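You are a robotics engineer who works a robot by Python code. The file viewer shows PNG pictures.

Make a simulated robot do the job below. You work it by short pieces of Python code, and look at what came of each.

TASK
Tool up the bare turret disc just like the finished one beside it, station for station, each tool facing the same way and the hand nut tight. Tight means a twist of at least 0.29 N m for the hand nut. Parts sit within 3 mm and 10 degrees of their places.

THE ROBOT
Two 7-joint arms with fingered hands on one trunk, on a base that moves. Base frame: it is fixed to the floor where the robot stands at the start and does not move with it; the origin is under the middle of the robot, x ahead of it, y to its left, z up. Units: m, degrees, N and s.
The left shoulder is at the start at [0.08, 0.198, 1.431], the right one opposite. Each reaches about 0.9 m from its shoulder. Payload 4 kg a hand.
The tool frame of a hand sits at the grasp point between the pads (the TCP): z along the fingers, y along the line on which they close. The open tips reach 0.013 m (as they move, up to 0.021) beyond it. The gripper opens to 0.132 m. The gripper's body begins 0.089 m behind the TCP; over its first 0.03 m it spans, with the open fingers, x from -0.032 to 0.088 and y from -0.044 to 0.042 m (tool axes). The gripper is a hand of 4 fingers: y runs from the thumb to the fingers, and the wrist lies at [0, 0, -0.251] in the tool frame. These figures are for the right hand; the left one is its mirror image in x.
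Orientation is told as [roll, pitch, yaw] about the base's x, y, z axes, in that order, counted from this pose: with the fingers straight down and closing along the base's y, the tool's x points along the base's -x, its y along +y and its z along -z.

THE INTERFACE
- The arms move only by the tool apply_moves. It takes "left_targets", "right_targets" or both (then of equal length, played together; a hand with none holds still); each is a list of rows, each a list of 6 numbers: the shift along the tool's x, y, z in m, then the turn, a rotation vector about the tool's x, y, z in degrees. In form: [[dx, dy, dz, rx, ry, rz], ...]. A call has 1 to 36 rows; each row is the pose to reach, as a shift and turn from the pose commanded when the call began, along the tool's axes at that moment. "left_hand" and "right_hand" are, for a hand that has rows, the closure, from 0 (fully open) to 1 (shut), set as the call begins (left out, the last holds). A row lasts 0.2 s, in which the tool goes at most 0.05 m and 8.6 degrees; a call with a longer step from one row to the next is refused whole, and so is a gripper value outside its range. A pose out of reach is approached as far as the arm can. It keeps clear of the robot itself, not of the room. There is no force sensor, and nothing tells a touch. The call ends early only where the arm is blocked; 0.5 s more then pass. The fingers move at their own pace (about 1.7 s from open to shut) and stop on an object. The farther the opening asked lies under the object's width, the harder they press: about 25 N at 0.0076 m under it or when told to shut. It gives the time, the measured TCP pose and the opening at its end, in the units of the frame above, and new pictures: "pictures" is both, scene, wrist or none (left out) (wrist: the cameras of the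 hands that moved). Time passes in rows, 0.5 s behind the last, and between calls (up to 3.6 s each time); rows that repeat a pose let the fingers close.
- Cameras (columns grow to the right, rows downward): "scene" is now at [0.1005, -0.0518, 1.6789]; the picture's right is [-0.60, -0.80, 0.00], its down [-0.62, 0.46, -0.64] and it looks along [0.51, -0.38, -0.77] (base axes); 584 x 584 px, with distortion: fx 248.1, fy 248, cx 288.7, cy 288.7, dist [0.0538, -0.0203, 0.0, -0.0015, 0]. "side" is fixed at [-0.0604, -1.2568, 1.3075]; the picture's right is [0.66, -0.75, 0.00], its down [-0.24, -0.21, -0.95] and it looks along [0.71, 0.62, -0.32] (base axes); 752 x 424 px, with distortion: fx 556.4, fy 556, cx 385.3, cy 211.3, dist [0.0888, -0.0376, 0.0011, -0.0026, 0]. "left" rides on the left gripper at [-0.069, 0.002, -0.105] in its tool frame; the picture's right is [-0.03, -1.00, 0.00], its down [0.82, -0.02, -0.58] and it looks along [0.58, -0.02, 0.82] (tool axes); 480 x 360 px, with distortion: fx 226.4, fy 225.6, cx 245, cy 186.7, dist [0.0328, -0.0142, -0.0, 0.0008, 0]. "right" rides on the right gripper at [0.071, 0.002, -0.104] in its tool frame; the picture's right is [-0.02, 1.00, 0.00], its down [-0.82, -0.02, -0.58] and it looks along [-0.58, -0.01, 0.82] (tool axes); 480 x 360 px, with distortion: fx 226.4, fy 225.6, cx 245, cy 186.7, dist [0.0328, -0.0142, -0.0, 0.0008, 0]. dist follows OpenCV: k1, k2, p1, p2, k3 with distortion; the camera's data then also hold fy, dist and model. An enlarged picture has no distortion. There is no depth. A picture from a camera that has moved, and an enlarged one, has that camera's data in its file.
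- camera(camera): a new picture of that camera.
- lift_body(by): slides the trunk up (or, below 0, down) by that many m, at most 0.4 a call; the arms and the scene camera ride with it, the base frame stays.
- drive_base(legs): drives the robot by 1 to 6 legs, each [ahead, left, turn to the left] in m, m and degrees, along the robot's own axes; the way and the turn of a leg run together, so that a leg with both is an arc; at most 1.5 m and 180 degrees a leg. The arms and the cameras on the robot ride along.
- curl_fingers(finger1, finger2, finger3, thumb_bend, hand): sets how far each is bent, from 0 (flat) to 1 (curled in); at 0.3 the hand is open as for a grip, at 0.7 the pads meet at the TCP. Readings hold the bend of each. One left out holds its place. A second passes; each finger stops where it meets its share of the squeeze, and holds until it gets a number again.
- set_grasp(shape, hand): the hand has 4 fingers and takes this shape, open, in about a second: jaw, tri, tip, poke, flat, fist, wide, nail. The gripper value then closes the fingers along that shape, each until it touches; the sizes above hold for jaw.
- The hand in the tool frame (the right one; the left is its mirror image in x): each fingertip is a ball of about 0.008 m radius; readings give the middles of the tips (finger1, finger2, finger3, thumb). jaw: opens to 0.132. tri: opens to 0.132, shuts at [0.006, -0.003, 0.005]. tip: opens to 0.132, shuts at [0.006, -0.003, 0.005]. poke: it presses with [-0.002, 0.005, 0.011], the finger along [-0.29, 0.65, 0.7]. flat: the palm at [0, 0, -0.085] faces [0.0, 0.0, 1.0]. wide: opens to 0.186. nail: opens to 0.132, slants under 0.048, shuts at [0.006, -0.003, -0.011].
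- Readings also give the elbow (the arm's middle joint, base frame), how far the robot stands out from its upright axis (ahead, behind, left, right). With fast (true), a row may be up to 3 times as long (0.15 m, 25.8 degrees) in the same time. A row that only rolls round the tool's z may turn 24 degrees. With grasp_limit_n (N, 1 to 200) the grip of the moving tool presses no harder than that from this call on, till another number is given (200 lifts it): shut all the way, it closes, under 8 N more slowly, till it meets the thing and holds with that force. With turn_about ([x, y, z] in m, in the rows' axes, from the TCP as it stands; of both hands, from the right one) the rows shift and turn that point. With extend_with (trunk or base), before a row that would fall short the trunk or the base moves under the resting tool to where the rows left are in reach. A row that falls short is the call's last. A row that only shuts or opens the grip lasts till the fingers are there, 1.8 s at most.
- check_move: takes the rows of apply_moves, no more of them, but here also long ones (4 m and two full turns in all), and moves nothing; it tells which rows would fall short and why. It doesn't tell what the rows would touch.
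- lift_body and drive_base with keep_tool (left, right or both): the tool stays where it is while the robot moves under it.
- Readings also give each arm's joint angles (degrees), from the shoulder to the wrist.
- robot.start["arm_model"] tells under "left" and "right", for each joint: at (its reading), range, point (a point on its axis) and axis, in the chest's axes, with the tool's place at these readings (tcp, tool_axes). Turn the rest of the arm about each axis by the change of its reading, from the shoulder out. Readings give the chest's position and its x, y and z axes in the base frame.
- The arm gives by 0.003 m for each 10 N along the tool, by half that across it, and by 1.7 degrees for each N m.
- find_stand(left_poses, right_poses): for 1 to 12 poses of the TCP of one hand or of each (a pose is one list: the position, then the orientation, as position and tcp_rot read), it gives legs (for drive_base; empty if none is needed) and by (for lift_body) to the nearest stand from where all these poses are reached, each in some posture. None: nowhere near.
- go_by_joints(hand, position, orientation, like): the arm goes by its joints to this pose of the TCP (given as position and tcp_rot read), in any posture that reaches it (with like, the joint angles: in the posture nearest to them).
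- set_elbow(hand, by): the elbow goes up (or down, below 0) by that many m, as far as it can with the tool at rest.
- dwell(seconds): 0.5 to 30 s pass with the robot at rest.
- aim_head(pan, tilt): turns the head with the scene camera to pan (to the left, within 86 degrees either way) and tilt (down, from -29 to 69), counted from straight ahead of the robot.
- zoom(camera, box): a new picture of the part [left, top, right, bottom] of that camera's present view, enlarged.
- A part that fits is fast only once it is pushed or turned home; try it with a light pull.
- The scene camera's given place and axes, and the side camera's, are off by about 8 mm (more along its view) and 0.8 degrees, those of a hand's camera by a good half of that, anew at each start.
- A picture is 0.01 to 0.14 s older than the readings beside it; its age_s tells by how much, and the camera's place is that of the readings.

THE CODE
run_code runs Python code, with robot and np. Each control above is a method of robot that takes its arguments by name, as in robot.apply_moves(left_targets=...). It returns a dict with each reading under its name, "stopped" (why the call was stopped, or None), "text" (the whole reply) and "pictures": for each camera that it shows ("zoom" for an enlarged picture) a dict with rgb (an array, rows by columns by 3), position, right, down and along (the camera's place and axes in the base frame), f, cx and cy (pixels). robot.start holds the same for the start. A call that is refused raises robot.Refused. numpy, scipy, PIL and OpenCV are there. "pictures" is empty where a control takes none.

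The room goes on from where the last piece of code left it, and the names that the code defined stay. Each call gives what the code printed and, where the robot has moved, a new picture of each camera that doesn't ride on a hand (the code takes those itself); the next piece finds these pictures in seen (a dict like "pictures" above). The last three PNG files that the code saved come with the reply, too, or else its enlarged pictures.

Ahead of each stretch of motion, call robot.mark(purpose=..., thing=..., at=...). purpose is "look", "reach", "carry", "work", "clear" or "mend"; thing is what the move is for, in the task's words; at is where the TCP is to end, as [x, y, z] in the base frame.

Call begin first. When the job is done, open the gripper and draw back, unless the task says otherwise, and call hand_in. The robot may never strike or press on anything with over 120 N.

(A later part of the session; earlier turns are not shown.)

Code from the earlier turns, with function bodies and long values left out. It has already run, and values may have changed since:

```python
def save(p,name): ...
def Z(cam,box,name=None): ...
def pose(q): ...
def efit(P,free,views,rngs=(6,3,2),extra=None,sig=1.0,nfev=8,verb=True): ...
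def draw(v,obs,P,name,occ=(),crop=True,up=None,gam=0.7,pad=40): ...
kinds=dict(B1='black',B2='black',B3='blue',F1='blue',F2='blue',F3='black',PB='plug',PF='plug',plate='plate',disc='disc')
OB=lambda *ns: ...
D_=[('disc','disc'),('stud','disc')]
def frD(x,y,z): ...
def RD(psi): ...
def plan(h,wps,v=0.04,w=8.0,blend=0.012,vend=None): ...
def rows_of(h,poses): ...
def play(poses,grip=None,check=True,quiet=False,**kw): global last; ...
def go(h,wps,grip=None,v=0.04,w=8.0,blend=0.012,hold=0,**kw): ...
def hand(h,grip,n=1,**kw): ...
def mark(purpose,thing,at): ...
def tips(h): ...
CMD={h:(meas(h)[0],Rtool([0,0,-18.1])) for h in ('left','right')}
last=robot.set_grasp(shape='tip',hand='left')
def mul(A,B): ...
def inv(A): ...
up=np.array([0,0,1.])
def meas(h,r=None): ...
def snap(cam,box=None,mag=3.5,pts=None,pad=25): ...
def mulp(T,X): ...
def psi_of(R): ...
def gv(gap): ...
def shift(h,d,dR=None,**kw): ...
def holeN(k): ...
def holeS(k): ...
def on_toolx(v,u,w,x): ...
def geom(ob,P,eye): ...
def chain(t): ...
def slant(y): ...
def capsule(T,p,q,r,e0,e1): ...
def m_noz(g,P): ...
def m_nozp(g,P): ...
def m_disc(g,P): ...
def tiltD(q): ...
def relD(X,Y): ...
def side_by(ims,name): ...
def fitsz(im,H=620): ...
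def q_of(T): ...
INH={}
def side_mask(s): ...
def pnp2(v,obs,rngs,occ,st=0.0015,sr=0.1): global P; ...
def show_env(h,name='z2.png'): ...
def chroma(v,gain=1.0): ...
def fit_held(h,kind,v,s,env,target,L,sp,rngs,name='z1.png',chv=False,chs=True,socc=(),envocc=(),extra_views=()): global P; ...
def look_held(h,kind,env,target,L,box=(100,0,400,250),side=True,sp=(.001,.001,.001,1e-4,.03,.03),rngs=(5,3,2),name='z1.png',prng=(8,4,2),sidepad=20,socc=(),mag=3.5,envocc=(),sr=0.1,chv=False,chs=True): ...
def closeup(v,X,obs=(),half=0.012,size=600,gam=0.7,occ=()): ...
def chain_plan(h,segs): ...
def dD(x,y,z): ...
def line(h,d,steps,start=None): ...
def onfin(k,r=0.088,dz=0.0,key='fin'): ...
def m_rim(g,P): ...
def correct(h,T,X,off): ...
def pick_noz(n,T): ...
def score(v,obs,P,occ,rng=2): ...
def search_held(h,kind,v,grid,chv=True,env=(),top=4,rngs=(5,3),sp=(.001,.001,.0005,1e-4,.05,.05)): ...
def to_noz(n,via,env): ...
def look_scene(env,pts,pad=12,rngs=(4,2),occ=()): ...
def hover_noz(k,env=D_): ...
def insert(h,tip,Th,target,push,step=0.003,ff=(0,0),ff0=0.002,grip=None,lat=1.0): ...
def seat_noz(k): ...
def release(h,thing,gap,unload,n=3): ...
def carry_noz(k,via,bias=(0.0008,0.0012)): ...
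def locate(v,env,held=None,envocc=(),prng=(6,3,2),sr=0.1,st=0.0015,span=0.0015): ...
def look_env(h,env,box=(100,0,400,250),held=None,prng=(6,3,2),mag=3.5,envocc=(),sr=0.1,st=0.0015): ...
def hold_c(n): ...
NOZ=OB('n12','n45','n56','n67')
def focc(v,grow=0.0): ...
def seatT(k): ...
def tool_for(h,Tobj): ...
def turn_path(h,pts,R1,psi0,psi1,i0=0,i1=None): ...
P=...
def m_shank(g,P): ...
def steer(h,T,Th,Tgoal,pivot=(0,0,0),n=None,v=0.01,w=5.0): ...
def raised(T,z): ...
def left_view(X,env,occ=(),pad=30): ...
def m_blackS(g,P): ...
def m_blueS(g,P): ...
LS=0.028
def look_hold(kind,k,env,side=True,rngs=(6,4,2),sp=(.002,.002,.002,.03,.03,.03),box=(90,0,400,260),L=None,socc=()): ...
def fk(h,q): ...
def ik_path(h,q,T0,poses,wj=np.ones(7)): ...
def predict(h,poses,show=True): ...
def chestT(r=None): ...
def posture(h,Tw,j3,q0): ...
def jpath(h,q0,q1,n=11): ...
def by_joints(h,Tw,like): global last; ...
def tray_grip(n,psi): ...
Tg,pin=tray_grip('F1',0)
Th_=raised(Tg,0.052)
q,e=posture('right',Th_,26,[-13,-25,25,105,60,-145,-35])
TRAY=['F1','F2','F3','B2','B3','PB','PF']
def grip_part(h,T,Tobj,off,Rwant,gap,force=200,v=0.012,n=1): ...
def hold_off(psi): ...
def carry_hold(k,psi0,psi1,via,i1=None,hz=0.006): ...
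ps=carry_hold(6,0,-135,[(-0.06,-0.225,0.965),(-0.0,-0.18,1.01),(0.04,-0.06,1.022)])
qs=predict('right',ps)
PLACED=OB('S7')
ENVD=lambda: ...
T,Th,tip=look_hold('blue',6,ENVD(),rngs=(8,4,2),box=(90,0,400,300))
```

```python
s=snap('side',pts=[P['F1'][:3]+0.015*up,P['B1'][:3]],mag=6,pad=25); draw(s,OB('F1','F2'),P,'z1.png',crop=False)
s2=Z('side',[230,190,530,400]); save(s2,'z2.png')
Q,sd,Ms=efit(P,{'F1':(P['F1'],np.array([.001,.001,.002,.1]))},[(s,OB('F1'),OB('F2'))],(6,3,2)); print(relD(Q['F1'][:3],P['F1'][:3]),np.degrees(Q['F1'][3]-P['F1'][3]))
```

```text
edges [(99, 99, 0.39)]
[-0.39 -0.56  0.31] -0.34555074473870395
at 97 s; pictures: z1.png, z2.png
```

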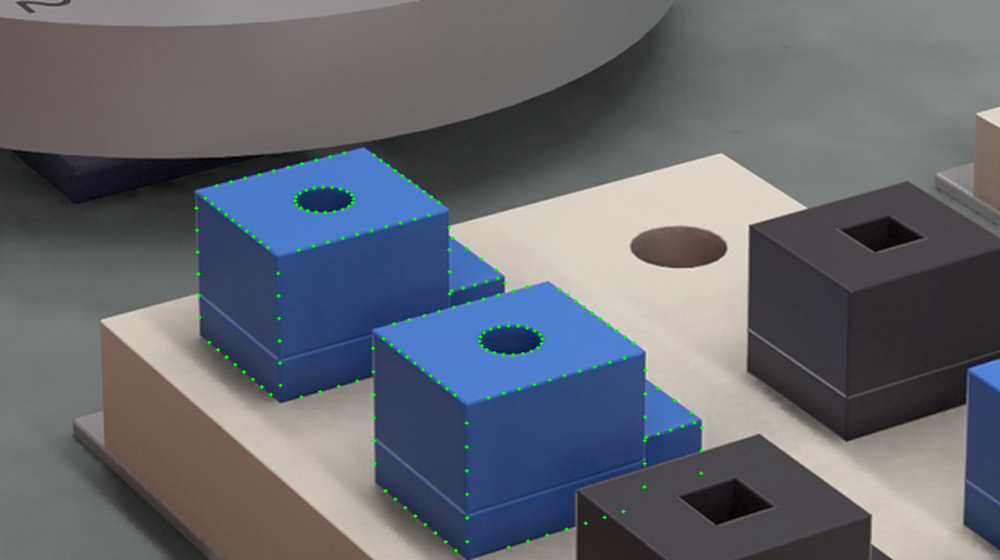

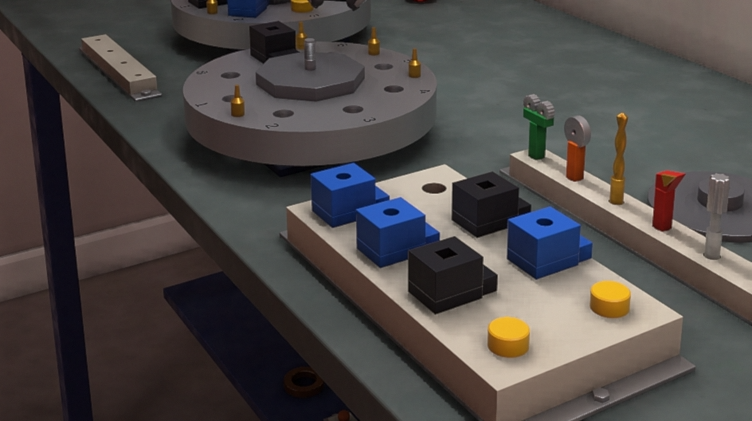

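```python
P['F1']=Q['F1'].copy(); P['F1'][2]=0.8711
GZ=0.028
def hold_off(psi): return np.array([-0.0155,0,GZ]) if abs(psi)<90 else np.array([0.0155,0,GZ])
def tray_pose(n,psi): R=RD(psi); return (P[n][:3]-R@hold_off(psi),R)
CMD['right']=(T[0],CMD['right'][1])
Tg=tray_pose('F1',0); p0,Rc=CMD['right']
mark('mend','tool holder',Tg[0])
wp=turn_path('right',[p0+dD(-0.005,-0.01,0.02),frD(0.04,-0.06,0.985),frD(-0.0,-0.18,0.975),frD(-0.07,-0.225,0.945),Tg[0]+0.024*up],Tg[1],-135,0,0,3)
ps=plan('right',wp,v=0.04,blend=0.012); predict('right',ps)
play({'right':ps},{'right':gv(0.054)})
v,T=look_env('right',OB(*TRAY)+D_,(90,0,400,315),sr=0.15,st=0.003); show_env('right','z1.png')
print('holder in tool',mulp(inv(T),P['F1'][:3])*1e3)
```

```text
predict end [ -13.  -44.   51.   99.   51. -135.  -27.] min x3 -0.036 j7 -27.0 124.0 j6 143.0
t 102.1 right at [-0.1093 -0.2298  0.9233] err mm [-3.5  0.7  0.2] deg [ 0.3 -0.1 -0.3] gap 0.053 j [-12.9, -47.3, 55.7, 96.5, 49.0, -132.2, -28.8] trunk 1.4076  
edges [(114, 114, 0.46)]
R68 shift [-0.02 -0.37  0.15] deg [ 0.06  0.18 -0.03] sd [0.26 0.27 0.2 ]
 true [-0.11   -0.2307  0.9213] psi 0.01 tilt [ 0.52 -0.05] | true-cmd [-4.19 -0.21 -1.82] [ 0.52 -0.05  0.01] | true-rep [-0.29 -0.42 -2.26]
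holder in tool [-19.6451  -0.2471  50.1991]
at 102 s; pictures: scene, side, z1.png
```

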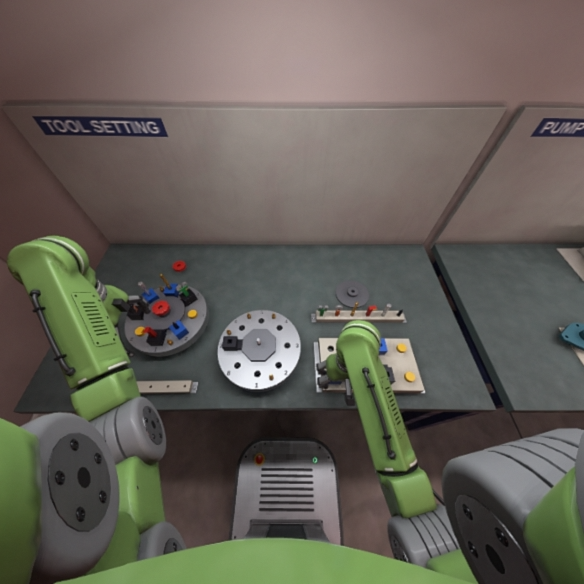

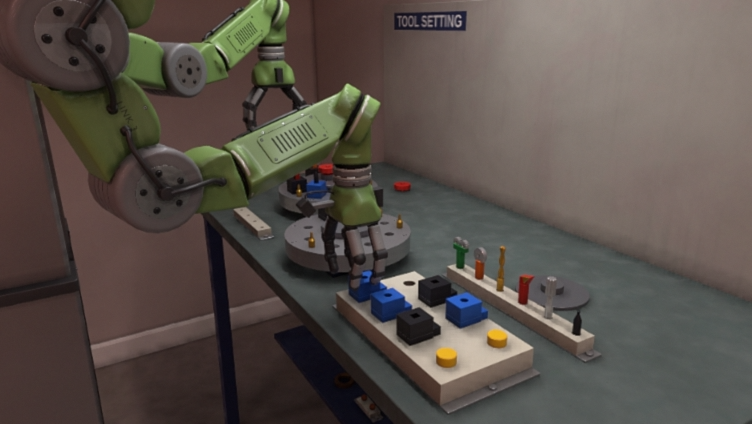

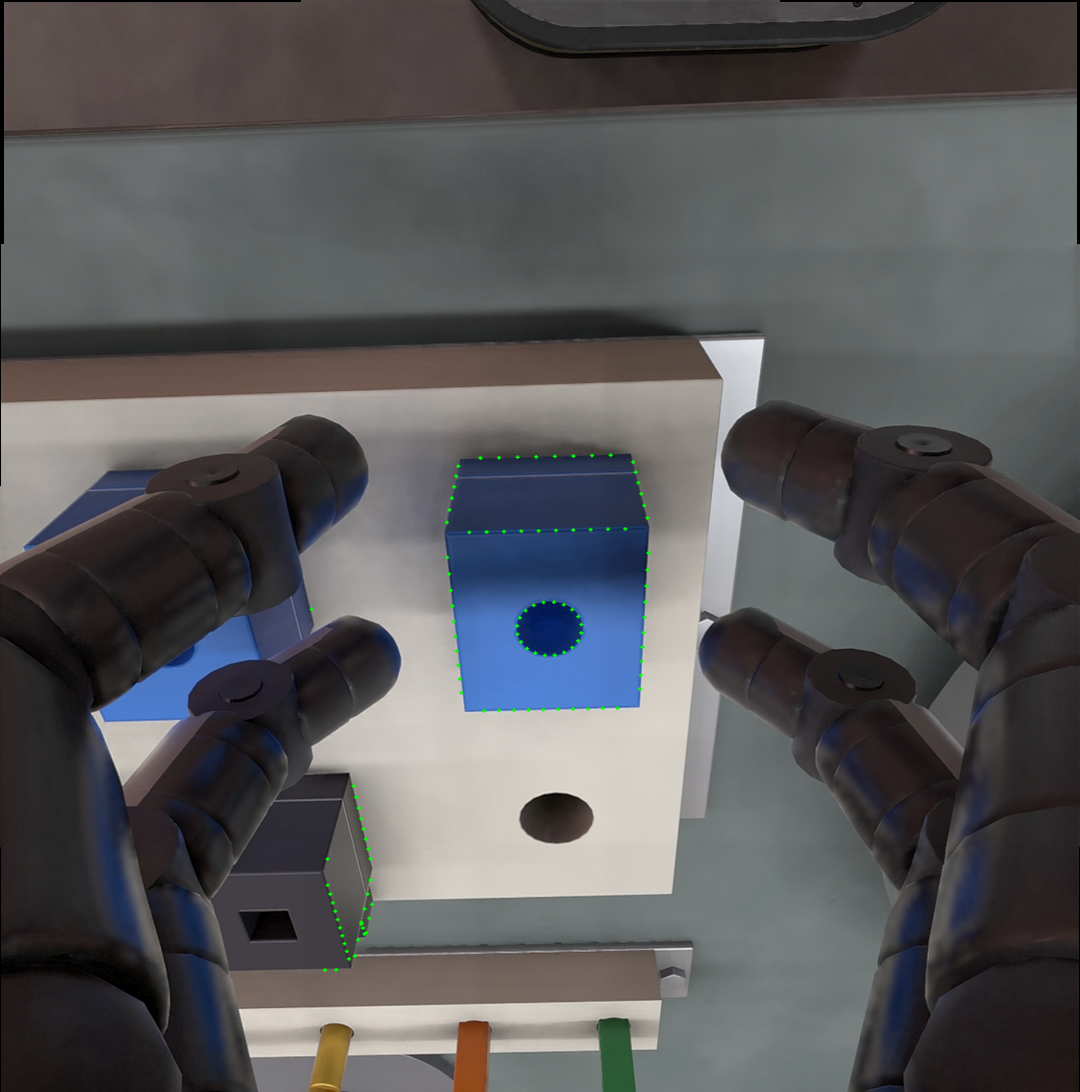

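```python
print([l for l in last['text'].split('\n') if 'allow' in l])
p,R=CMD['right']
for dx in (0.004,-0.005,-0.015,-0.03):
    print(dx,robot.check_move(right_targets=rows_of('right',[(p+dD(dx,0,0.014),R)]))['text'].split('\n')[0][:140])
```

```text
["right joints allow a turn about the tool's z of: [210.0, -160.0]"]
0.004 every row is in reach
-0.005 every row is in reach
-0.015 every row is in reach
-0.03 every row is in reach
at 102 s; pictures: scene, side
```

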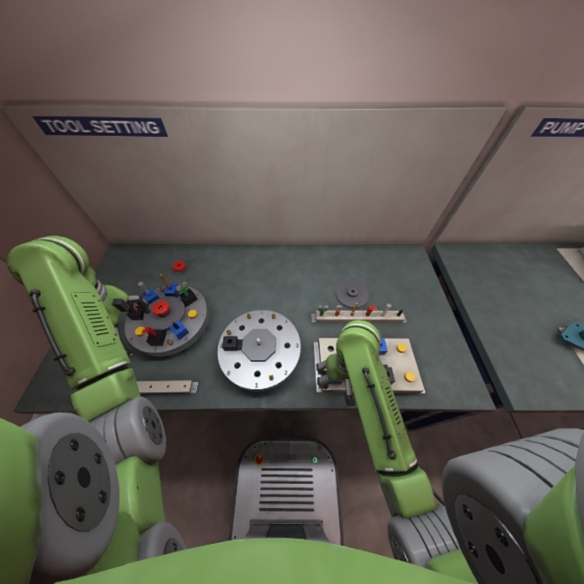

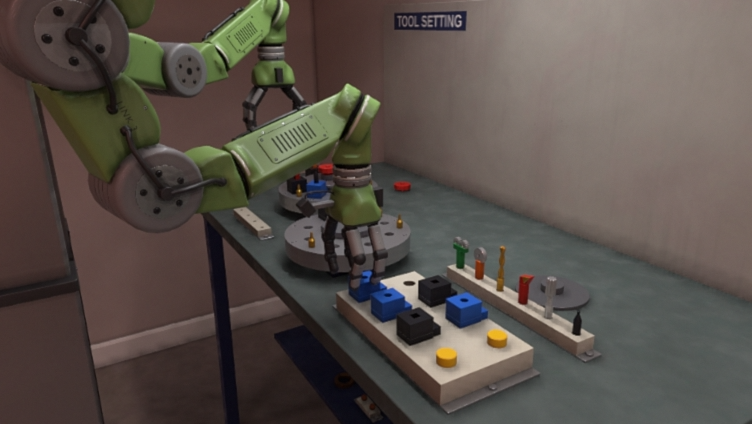

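```python
grip_part('right',T,pose(P['F1']),hold_off(0),RD(0),0.0,force=25)
mark('carry','tool holder',tool_for('right',seatT(6))[0])
p0,Rc=CMD['right']
play({'right':line('right',up,[0.003,0.008,0.015,0.022])}); tips('right')
v,T=look_env('right',OB('F2','B2','B3','F3')+D_,(90,60,400,315),held='blue',sr=0.1,st=0.001)
s=snap('side',pts=[P['F1'][:3]+0.03*up],mag=6,pad=20)
T,Th,tip=fit_held('right','blue',v,s,OB('F2'),P['F1'][:3],LS,(.002,.002,.002,.03,.03,.03),(8,4,2),chs=False); save(v,'z2.png')
```

```text
t 103.8 right at [-0.1057 -0.2287  0.9003] err mm [-4.1  1.5 -0.6] deg [ 0.4 -0.  -0.2] gap 0.053 j [-13.4, -44.5, 51.9, 94.5, 45.4, -127.6, -31.5] trunk 1.4076  
t 109.0 right at [-0.1055 -0.2306  0.8988] err mm [ 0.3 -0.1 -0.3] deg [ 0.   0.3 -0.2] gap 0.0072 j [-13.4, -44.4, 51.8, 94.4, 45.4, -127.5, -31.6] trunk 1.4076  
jaw [0.71, 0.62, 0.61, 0.7] [[17.5, 7.2, 4.9], [-18.2, 21.6, 4.9], [-18.6, -22.4, 4.6], [19.2, -2.1, 4.2]]
t 110.4 right at [-0.1043 -0.23    0.9197] err mm [ 1.5  0.5 -1.4] deg [ 0.   0.3 -0.2] gap 0.0072 j [-13.3, -46.3, 56.1, 94.8, 48.6, -132.3, -28.5] trunk 1.4075  
jaw [0.71, 0.62, 0.61, 0.7] [[17.5, 7.2, 4.9], [-18.2, 21.6, 4.9], [-18.6, -22.4, 4.6], [19.2, -2.1, 4.2]]
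edges [(31, 31, 0.25)]
R69 shift [ 0.    0.03 -0.09] deg [ 0.   -0.03  0.04] sd [0.41 0.32 0.37]
 true [-0.1045 -0.2301  0.9199] psi -0.14 tilt [-0.1  0.2] | true-cmd [ 1.32  0.43 -1.2 ] [-0.1   0.2  -0.14] | true-rep [-0.82 -1.64 -0.66]
edges [(54, 56, 0.43), (62, 64, 0.38)]
held: yaw -0.23 tilt [-0.13  0.09] base-target [ 1.45 -0.14 21.31] tip-target [ 1.41 -0.2  -6.69] sd [0.12 0.16 0.07] [0.2  0.28 0.18]
in tool [-15.73  -0.48  27.44] moved [-0.23 -0.48 -0.56]
at 113 s; pictures: scene, side, z1.png, z2.png
```

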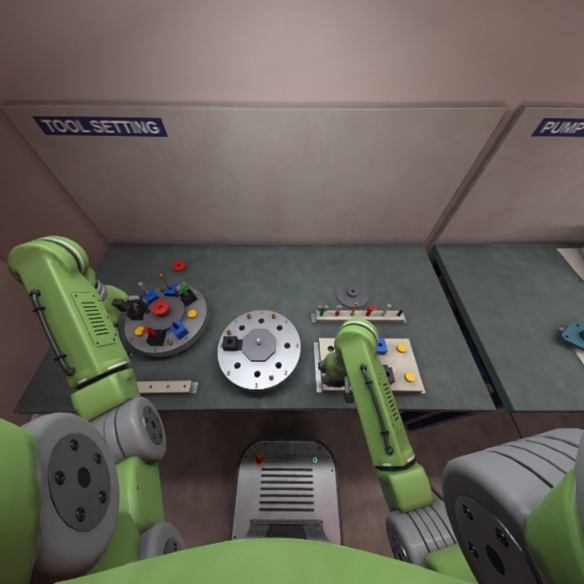

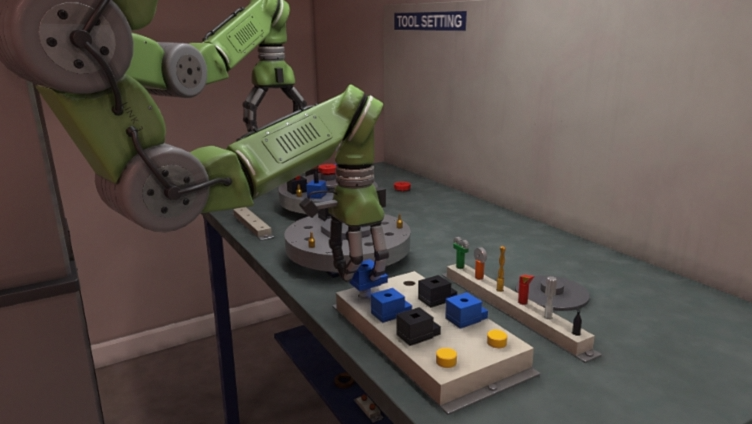

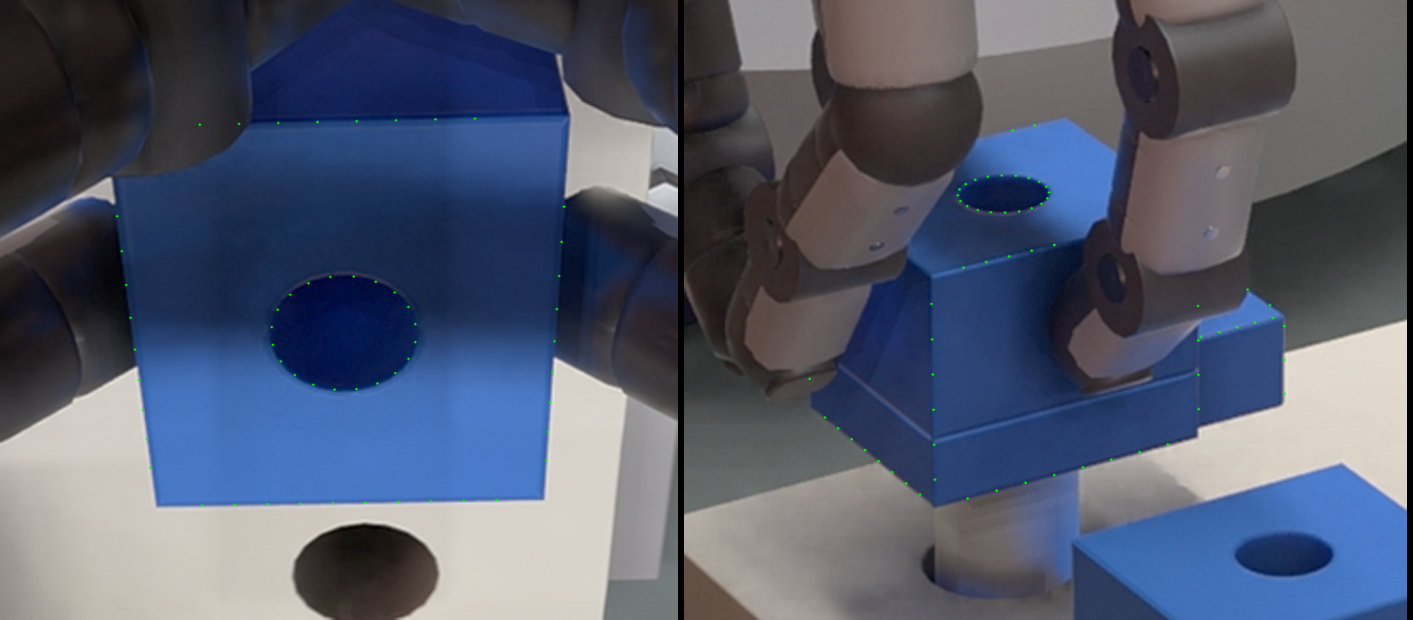

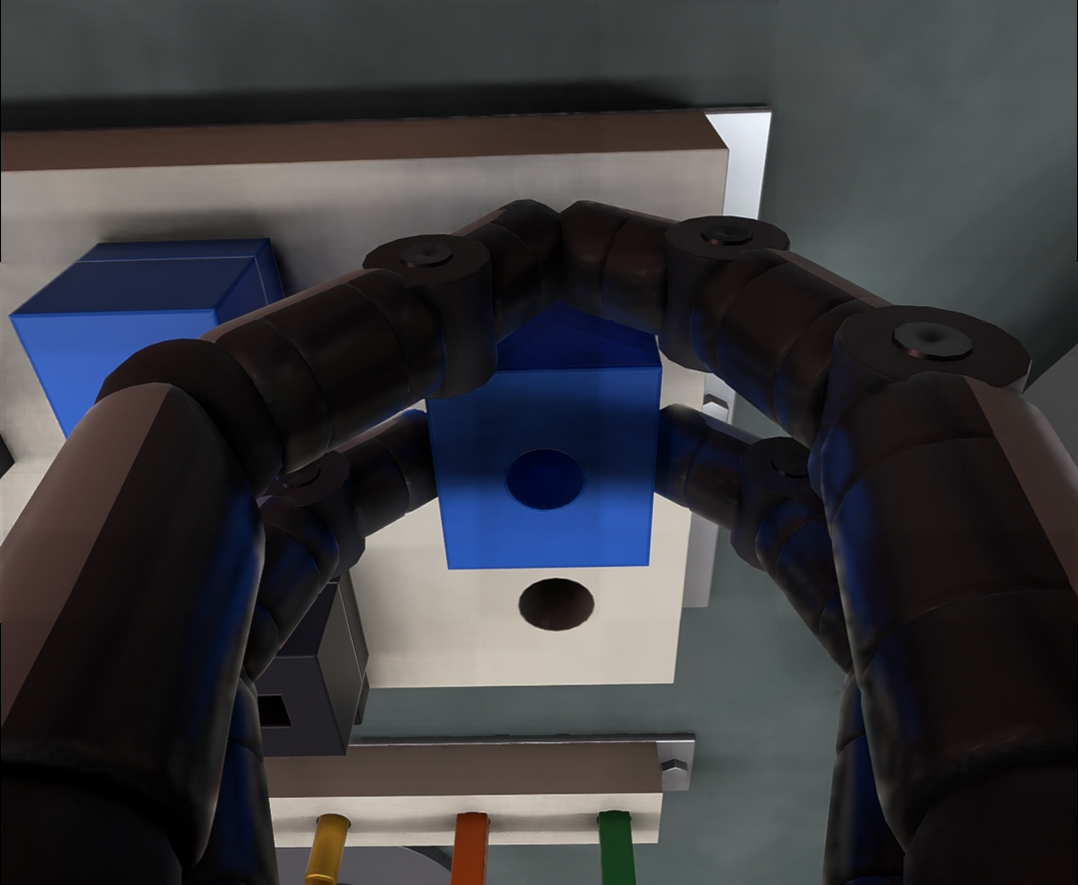

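```python
def carry_hold(k,psi0,psi1,via,i1=None,hz=0.006,pre=(0.004,0.013,0.025),top=0.036,bias=(0,0,0)):
    p0,Rc=CMD['right']; Tt=tool_for('right',seatT(k)); hov=Tt[0]+(LS+hz)*up+dD(*bias)
    mark('carry','tool holder',Tt[0])
    pts=[p0+top*up]+[frD(*w) for w in via]+[hov+0.042*up,hov+0.015*up,hov]
    wp=turn_path('right',pts,Tt[1],psi0,psi1,0,len(pts)-3 if i1 is None else i1)
    ps=chain_plan('right',([line('right',up,pre)] if len(pre) else [])+[(wp,dict(v=0.04,blend=0.008))]); predict('right',ps); return ps
ps=carry_hold(6,0,-135,[(-0.06,-0.225,0.965),(-0.0,-0.18,1.008),(0.04,-0.06,1.018)],pre=(0.005,0.012),top=0.02,bias=(-0.002,0.0005,-0.001))
play({'right':ps}); tips('right')
T,Th,tip=look_hold('blue',6,ENVD(),rngs=(8,4,2),box=(90,0,400,315)); show_env('right')
```

```text
predict end [ -41.   26.   48.   15.   35. -109.  121.] min x3 -0.044 j7 -28.0 123.0 j6 144.0
t 118.4 right at [0.0751 0.0727 0.9545] err mm [ 3.5 -0.8 -1.7] deg [-0.3  0.3 -0.1] gap 0.0071 j [-41.0, 25.9, 50.4, 12.5, 34.3, -107.7, 119.9] trunk 1.407  
jaw [0.71, 0.62, 0.61, 0.7] [[17.5, 7.2, 4.9], [-18.2, 21.6, 4.9], [-18.6, -22.4, 4.6], [19.2, -2.1, 4.2]]
edges [(276, 281, 0.22)]
R71 shift [-0.09 -0.25  0.12] deg [ 0.13 -0.07  0.07] sd [0.25 0.19 0.12]
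 true [0.0753 0.0732 0.9521] psi -135.01 tilt [-0.15  0.06] | true-cmd [ 3.72 -0.3  -4.02] [-0.21  0.16 -0.1 ] | true-rep [ 0.73  1.11 -0.19]
edges [(54, 56, 0.43), (106, 106, 0.34)]
held: yaw -134.87 tilt [0.24 0.39] base-target [ 1.82  0.56 29.27] tip-target [1.63 0.68 1.28] sd [0.11 0.12 0.06] [0.17 0.22 0.16]
in tool [-15.27  -0.65  27.21] moved [ 0.46 -0.17 -0.23]
at 121 s; pictures: scene, side, z1.png, z2.png
```

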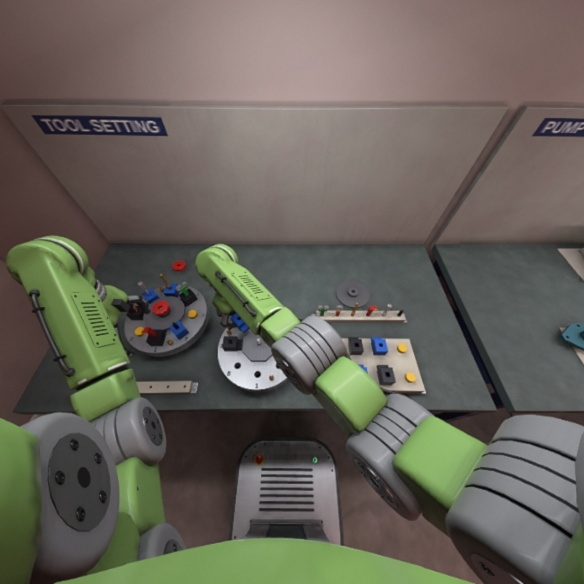

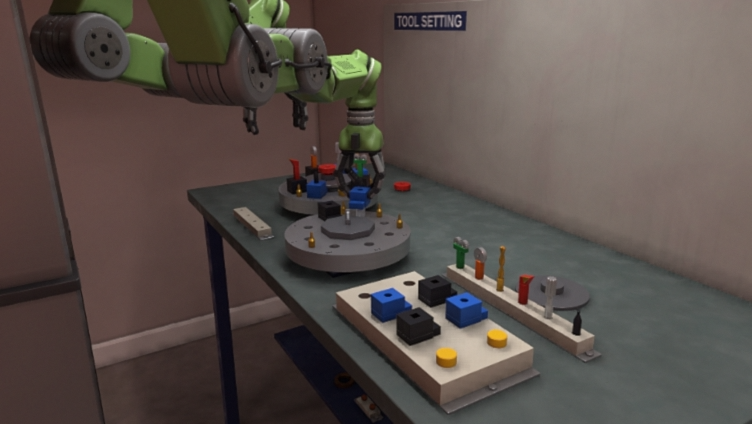

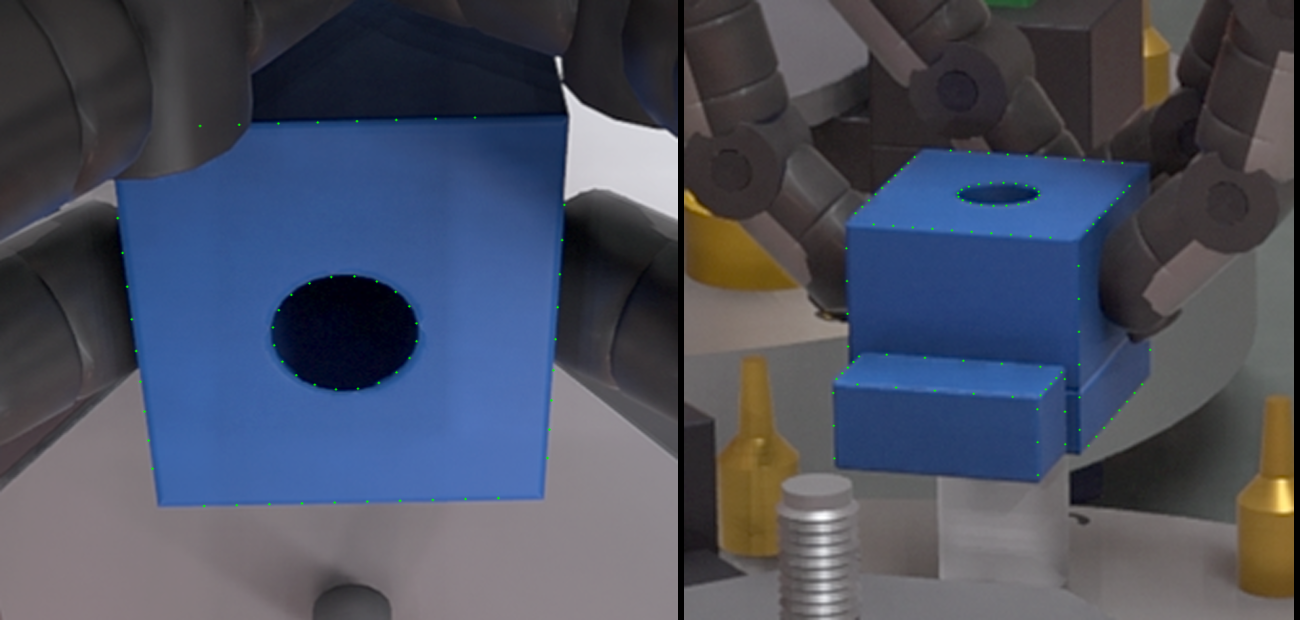

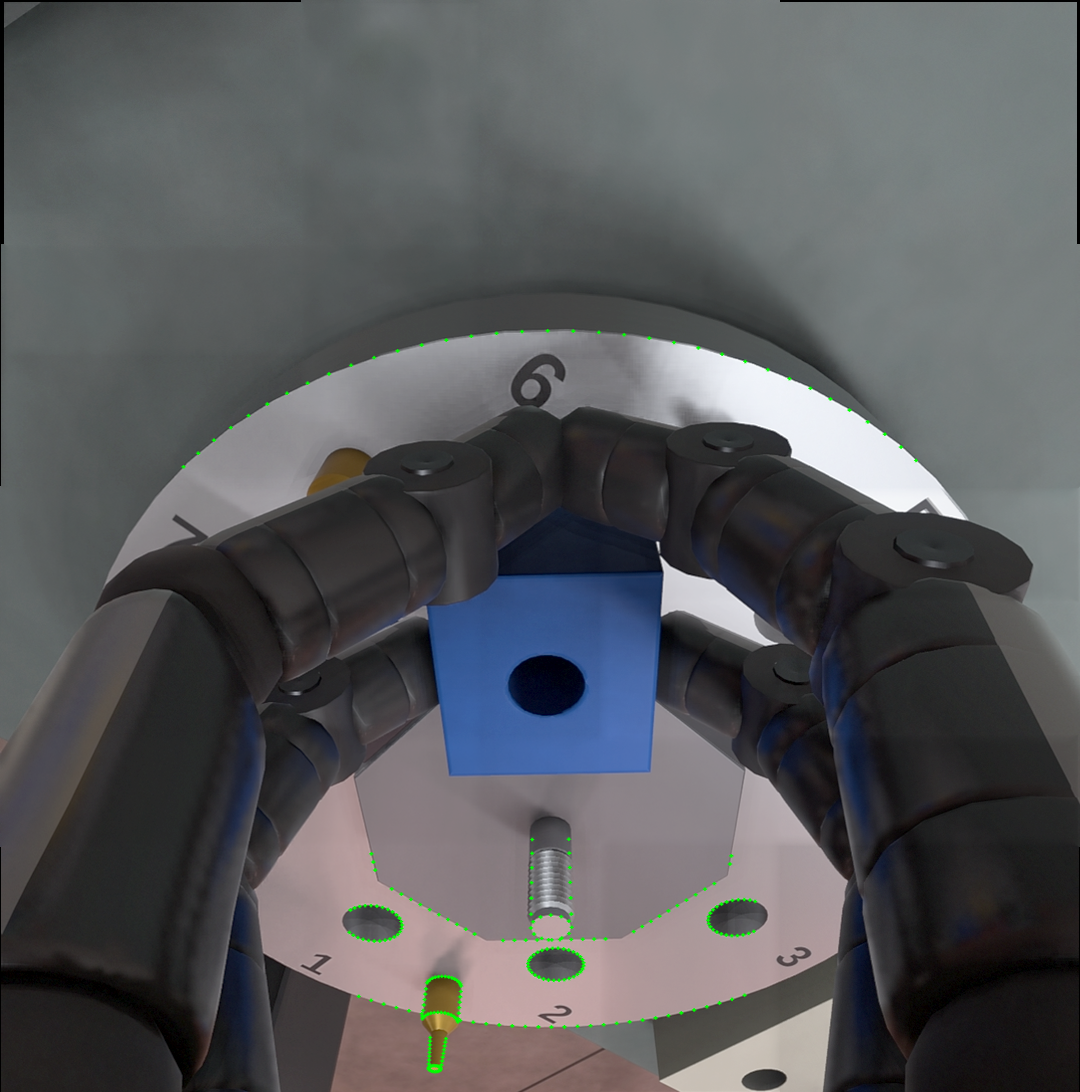

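```python
def enter(h,T,Th,Tseat,L,depth=0.006,keep=None):
    """centre the part's tip just above the mouth, then go in by depth"""
    h0=(mulp(Th,[0,0,-L])-Tseat[0])[2]; hk=min(h0,0.002) if keep is None else keep
    G_=raised(Tseat,L+hk); ps=steer(h,T,Th,G_,(0,0,-L),v=0.006)
    zs=[]; z=0
    while z<hk+depth-1e-5: z=min(z+(0.0015 if z<hk+0.001 else 0.003),hk+depth); zs.append(z)
    ps+=line(h,-up,zs,start=ps[-1]); return play({h:ps})
def home(h,T,Th,Tseat,push=0.003,step=0.005,gain=1.0):
    p,R=CMD[h]; e=(Th[0]-Tseat[0])*gain; H=(Th[0]-Tseat[0])[2]; e[2]=0; n=max(1,int(np.ceil((H-0.002)/step)))
    zs=list(np.linspace(0,max(H-0.002,0),n+1)[1:])+[H+push*0.3,H+push]
    return play({h:[(p-e-z*up,R) for z in zs]})
enter('right',T,Th,seatT(6),LS)
T,Th,tip=look_hold('blue',6,ENVD(),box=(90,0,400,315))
```

```text
t 124.6 right at [0.0727 0.0732 0.947 ] err mm [ 3.   0.2 -1.9] deg [-0. -0. -0.] gap 0.0071 j [-41.4, 24.9, 50.5, 13.1, 33.4, -106.7, 119.7] trunk 1.407  
edges [(248, 255, 0.16)]
R73 shift [-0.05 -0.18  0.11] deg [ 0.09 -0.07  0.11] sd [0.23 0.18 0.12]
 true [0.0731 0.0738 0.946 ] psi -134.99 tilt [-0.14 -0.49] | true-cmd [ 3.49  0.82 -2.94] [0.04 0.01 0.06] | true-rep [ 0.9  -0.56 -1.  ]
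edges [(54, 56, 0.41), (105, 105, 0.37)]
held: yaw -134.84 tilt [-0.37 -0.12] base-target [-0.23  0.77 22.76] tip-target [-0.17  0.59 -5.24] sd [0.11 0.13 0.06] [0.17 0.23 0.16]
in tool [-15.65  -0.41  27.46] moved [-0.38  0.24  0.25]
at 128 s; pictures: scene, side, z1.png
```

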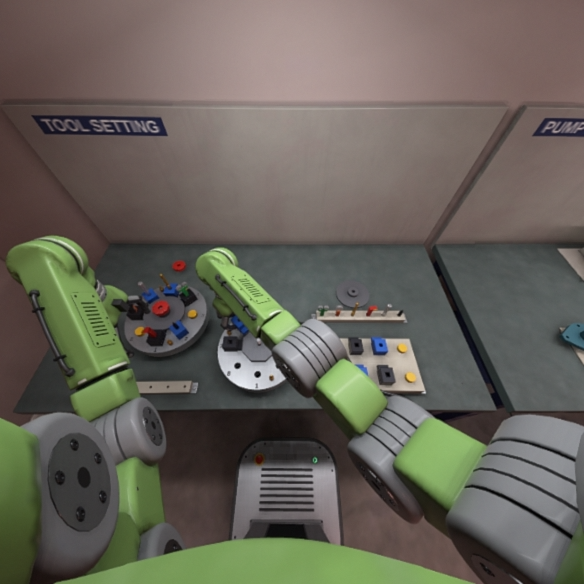

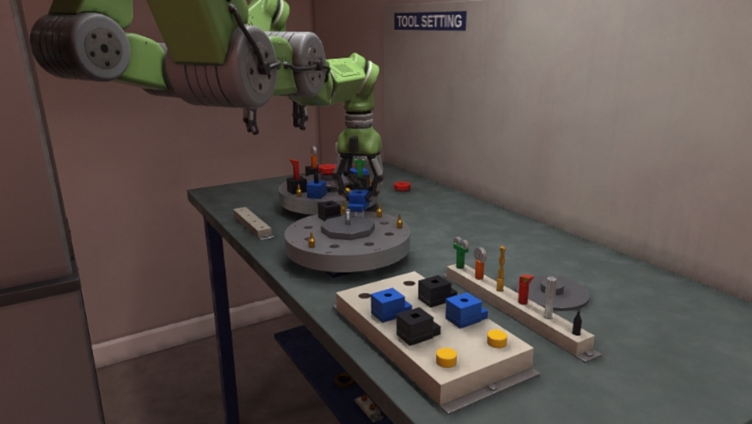

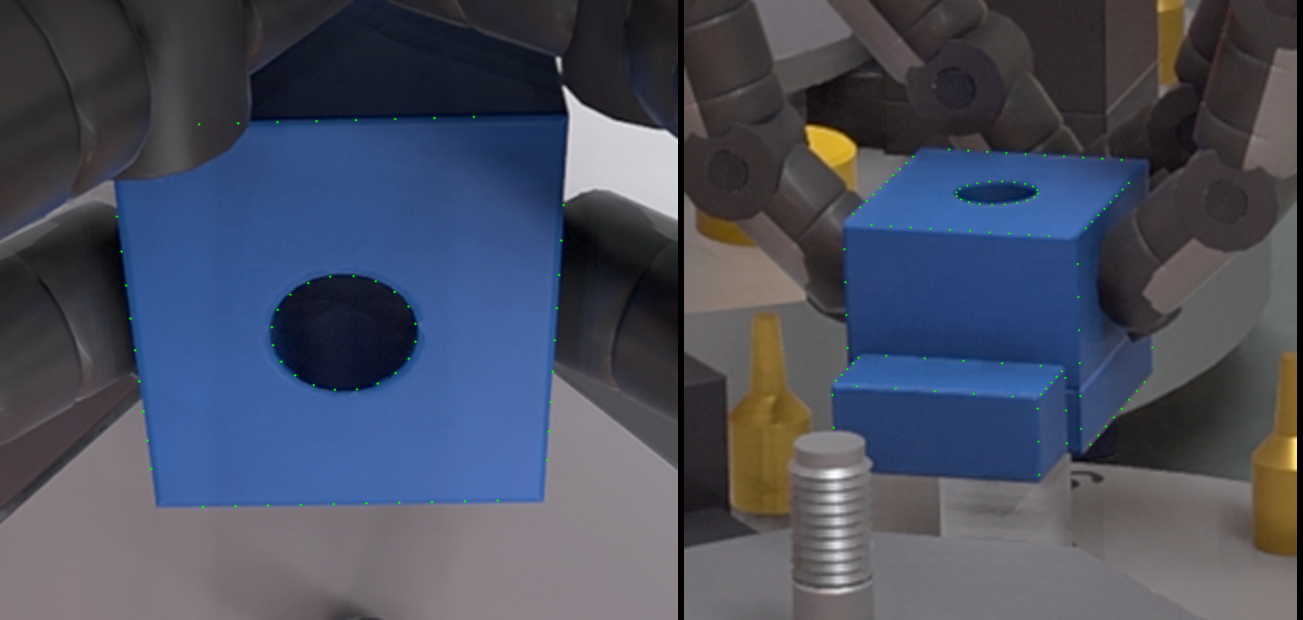

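```python
home('right',T,Th,seatT(6),push=0.003)
T,Th,tip=look_hold('blue',6,ENVD(),box=(90,0,400,315))
```

```text
t 131.2 right at [0.0736 0.0736 0.9235] err mm [3.7 1.3 0.3] deg [ 0.1  0.  -0. ] gap 0.0073 j [-41.3, 26.8, 45.4, 13.2, 31.5, -102.4, 117.6] trunk 1.408  
edges [(181, 183, 0.23)]
R75 shift [ 0.12 -0.25  0.06] deg [ 0.05 -0.11 -0.08] sd [0.2  0.15 0.11]
 true [0.0734 0.0734 0.9227] psi -134.93 tilt [-0.2  -0.34] | true-cmd [ 3.59  1.19 -0.5 ] [-0.01  0.16  0.12] | true-rep [1.66 0.26 0.56]
edges [(54, 56, 0.31), (86, 87, 0.34)]
held: yaw -134.74 tilt [-0.06  0.15] base-target [-0.1   0.27  0.1 ] tip-target [ -0.17   0.23 -27.9 ] sd [0.12 0.13 0.06] [0.19 0.24 0.19]
in tool [-15.8   -0.46  26.84] moved [-0.15 -0.05 -0.62]
at 134 s; pictures: scene, side, z1.png
```

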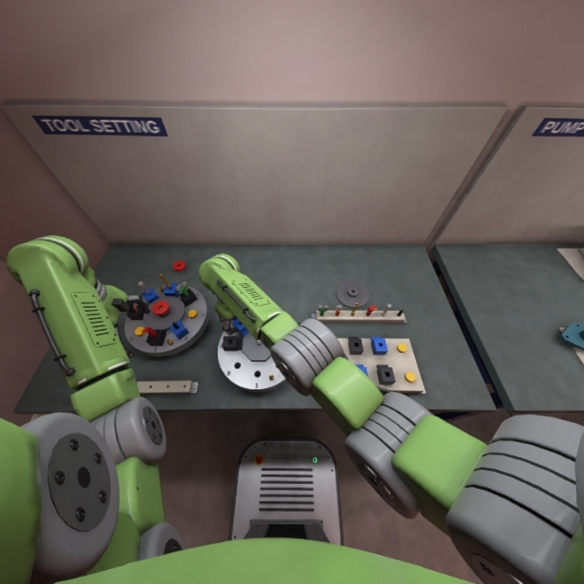

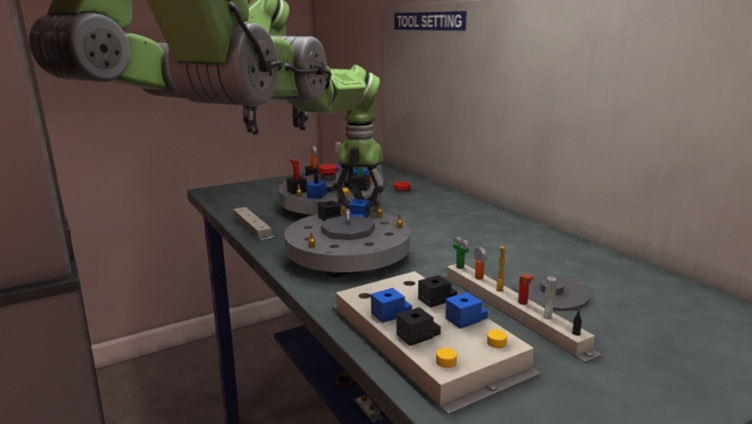

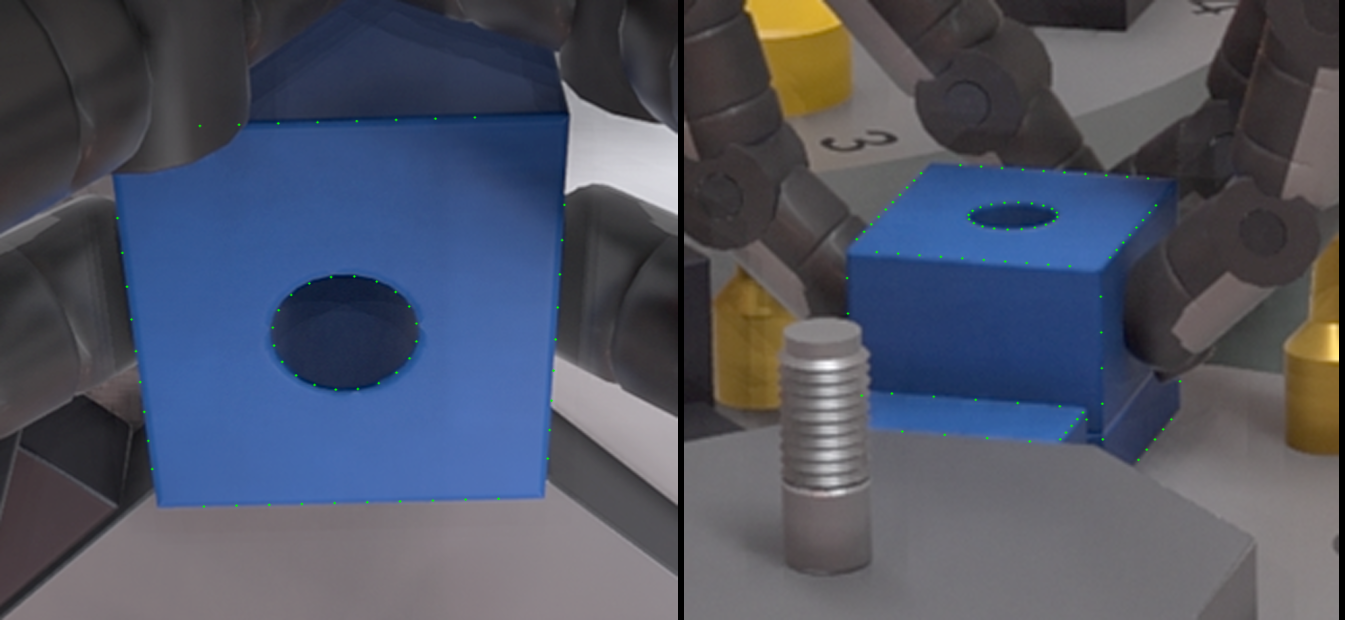

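```python
P['S6']=q_of(seatT(6)); kinds['S6']='blue'; PLACED=OB('S7','S6'); TRAY.remove('F1')
release('right','tool holder',0.044,(0,0,0.002),n=4); tips('right')
CMD['right']=(CMD['right'][0]+dD(0.002,0.0005,-0.001),CMD['right'][1])
def reach_tray(n,psi0,psi1,via,hz=0.024,Tg=None):
    Tg=Tg or tray_pose(n,psi1); p0,Rc=CMD['right']
    pts=[p0+0.036*up]+[frD(*w) for w in via]+[Tg[0]+(hz+0.025)*up,Tg[0]+hz*up]
    wp=turn_path('right',pts,Tg[1],psi0,psi1,0,len(pts)-2)
    ps=chain_plan('right',[line('right',up,(0.006,0.018)),(wp,dict(v=0.042,blend=0.01))]); qs=predict('right',ps)
    print(robot.check_move(right_targets=rows_of('right',ps))['text'].split('\n')[0][:200]); return ps,qs,Tg
ps,qs,Tg=reach_tray('B3',-135,-180,[(0.06,-0.03,0.975),(0.03,-0.2,0.965)])
T0=ps[-1]
for dx in (0,0.04): print(ik_path('right',qs[-1],T0,[(T0[0]+0.012*up,T0[1]),(T0[0]+dD(dx,0,0.05),T0[1])]).round(0))
ps2,qs2,_=reach_tray('B3',-135,0,[(0.06,-0.03,0.975),(0.03,-0.2,0.965)])
```

```text
t 135.9 right at [0.0724 0.0721 0.9247] err mm [ 2.6 -0.1 -0.5] deg [-0.1  0.1 -0. ] gap 0.0436 j [-41.3, 26.0, 46.4, 13.3, 31.7, -103.0, 117.9] trunk 1.4077  
jaw [0.57, 0.57, 0.57, 0.57] [[17.3, 30.1, 5.3], [-18.2, 30.0, 5.2], [-18.6, -29.5, 5.2], [18.4, -29.7, 5.5]]
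predict end [  16.  -43.   93.   42.   37. -112.  110.] min x3 -0.040 j7 110.0 127.0 j6 119.0
every row is in reach
[[  16.  -44.   95.   42.   38. -114.  111.]
 [  16.  -47.  101.   43.   41. -121.  115.]]
[[  16.  -44.   95.   42.   38. -114.  111.]
 [  14.  -33.   97.   34.   41. -121.  117.]]
predict end [  16.  -29.   61.   72.   48. -132.  -58.] min x3 -0.013 j7 -58.0 120.0 j6 137.0
every row is in reach
at 136 s; pictures: scene, side
```

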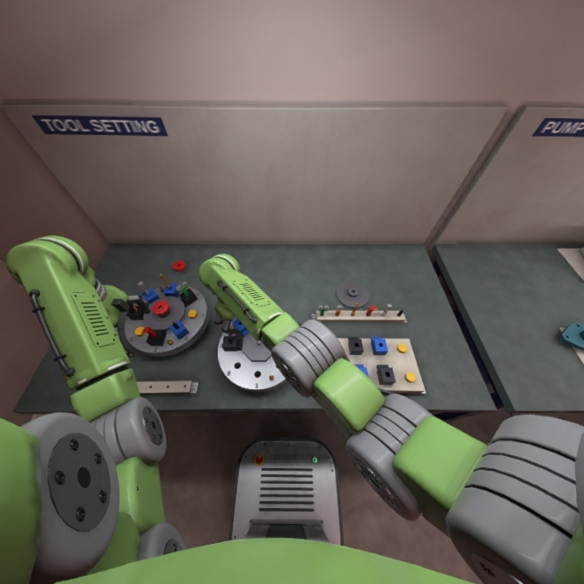

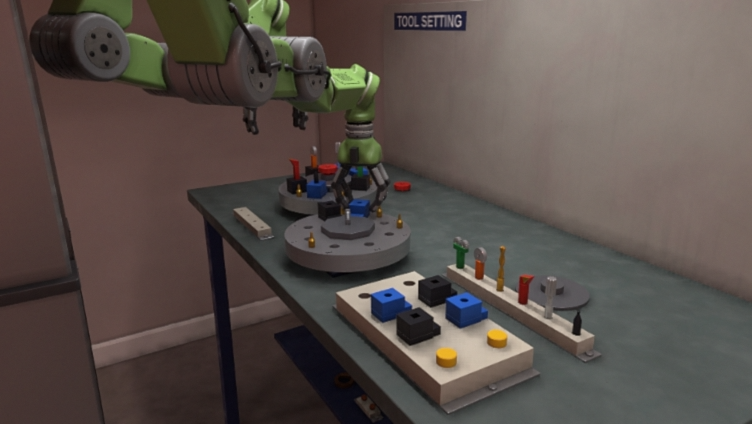

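```python
p0,Rc=CMD['right']
go('right',[(p0+0.035*up,Rc),(p0+dD(-0.004,-0.01,0.06),Rc)],v=0.03,blend=0.006)
Tg=tray_pose('B3',-180); Th_=raised(Tg,0.062)
q,e=posture('right',Th_,42,[16,-20,42,85,55,-140,125]); print(q.round(1),e); JP=jpath('right',last['right_joint angles'],q,9); print(JP)
```

```text
t 137.4 right at [0.0678 0.0626 0.9864] err mm [-0.1 -0.1  2.2] deg [-0.1  0.1 -0. ] gap 0.0436 j [-40.8, 20.5, 61.0, 11.6, 36.8, -113.3, 122.5] trunk 1.4077  
[  16.1  -16.8   42.    91.4   69.4 -158.4  142.6] 2.1152385369899932e-12
[[ 0.067   0.0645  0.9869  0.5774  0.1217]
 [ 0.0908  0.0056  0.9774  0.6901  0.1153]
 [ 0.1043 -0.0561  0.9693  1.7118  0.1063]
 [ 0.1075 -0.1186  0.9627  2.3946  0.0951]
 [ 0.1003 -0.1801  0.9579  2.717   0.0824]
 [ 0.0833 -0.2385  0.9551  2.6548  0.0689]
 [ 0.0575 -0.2922  0.9546  2.1872  0.0553]
 [ 0.024  -0.3398  0.9565  1.2949  0.0422]
 [-0.0156 -0.38    0.9611     nan  0.0304]]
at 137 s; pictures: scene, side
```

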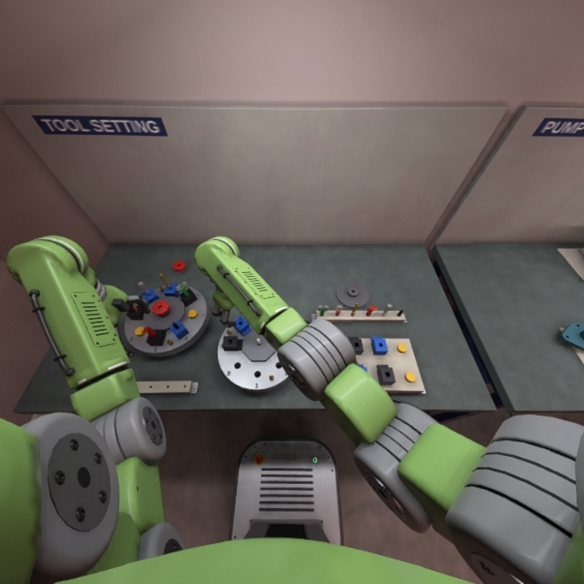

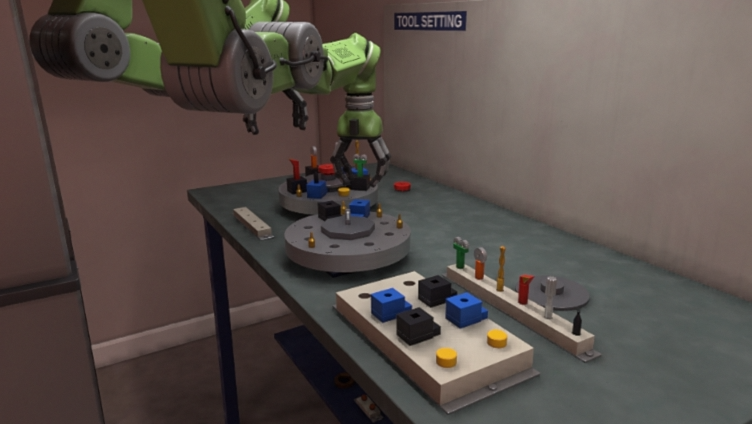

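```python
q,e=posture('right',Th_,54,q); print(q.round(1),jpath('right',last['right_joint angles'],q,9)[:,2].min())
mark('reach','tool holder',Tg[0])
by_joints('right',Th_,q)
CMD['right']=(meas('right')[0],CMD['right'][1])
go('right',[raised(Tg,0.025)],v=0.022,grip=gv(0.054))
v,T=look_env('right',OB(*TRAY)+D_,(90,0,400,315),sr=0.15,st=0.003); show_env('right','z1.png')
print('holder in tool',mulp(inv(T),P['B3'][:3])*1e3)
```

```text
[  16.1  -23.4   54.    82.6   61.4 -149.2  134.6] 0.9535914974733976
t 139.6 right at [ 0.0223 -0.3441  0.9558] err mm [37.8 35.9 -5.3] deg [ 1.4 -0.4  4.7] gap 0.0436 j [9.8, -35.8, 95.0, 35.8, 40.7, -117.0, 114.2] trunk 1.4123 STOP stopped (right hand): the arm was blocked (arm near the robot's body); the commanded pose is now the measured one
time: 139.6
left_position: [0.7644, -0.1952, 1.0765]
left_tcp_rot: [0.0, -0.3, 72.4]
left_finger_gap: 0.0992
left_shape: tip
left_bend: [0.4, 0.4, 0.4, 0.41]
left_fingertips: [[-0.0181, 0.0574, 0.0053], [0.0173, 0.0564, 0.0045], [0.0182, -0.0568, 0.0058], [-0.0197, -0.058, 0.0056]]
left_joint angles: [31.5, -33.2, 94.9, 55.1, 110.6, 158.4, -100.3]
left_elbow: [0.4786, -0.2664, 1.2226]
right_position: [0.619, -0.8237, 0.9588]
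right_tcp_rot: [-1.5, 0.1, 167.2]
right_finger_gap: 0.0436
right_shape: jaw
right_bend: [0.57, 0.57, 0.57, 0.57]
right_fingertips: [[0.0173, 0.0301, 0.0053], [-0.0182, 0.03, 0.0052], [-0.0186, -0.0295, 0.0052], [0.018, -0.0302, 0.0053]]
right_joint angles: [9.8, -35.8, 95.0, 35.8, 40.7, -117.0, 114.2]
right_elbow: [0.3417, -0.6879, 1.2208]
trunk travel left (down, up): [-0.817, 0.023]
robot x, y, heading: [0.2673, -0.4417, -18.2]
stands out: [0.545, 0.275, 0.483, 0.322]
chest position: [0.2748, -0.4437, 1.4123]
chest axes: [[0.9504, -0.3109, -0.0028], [0.3109, 0.9504, -0.0006], [0.0028, -0.0003, 1.0]]
head pan, tilt: [0.0, 55.1]
stopped (right hand): the arm was blocked (arm near the robot's body); the commanded pose is now the measured one
Traceback (most recent call last):
  File "code76", line 4, in <module>
    by_joints('right',Th_,q)
    ~~~~~~~~~^^^^^^^^^^^^^^^
RuntimeError: stopped
at 140 s; pictures: scene, side
```

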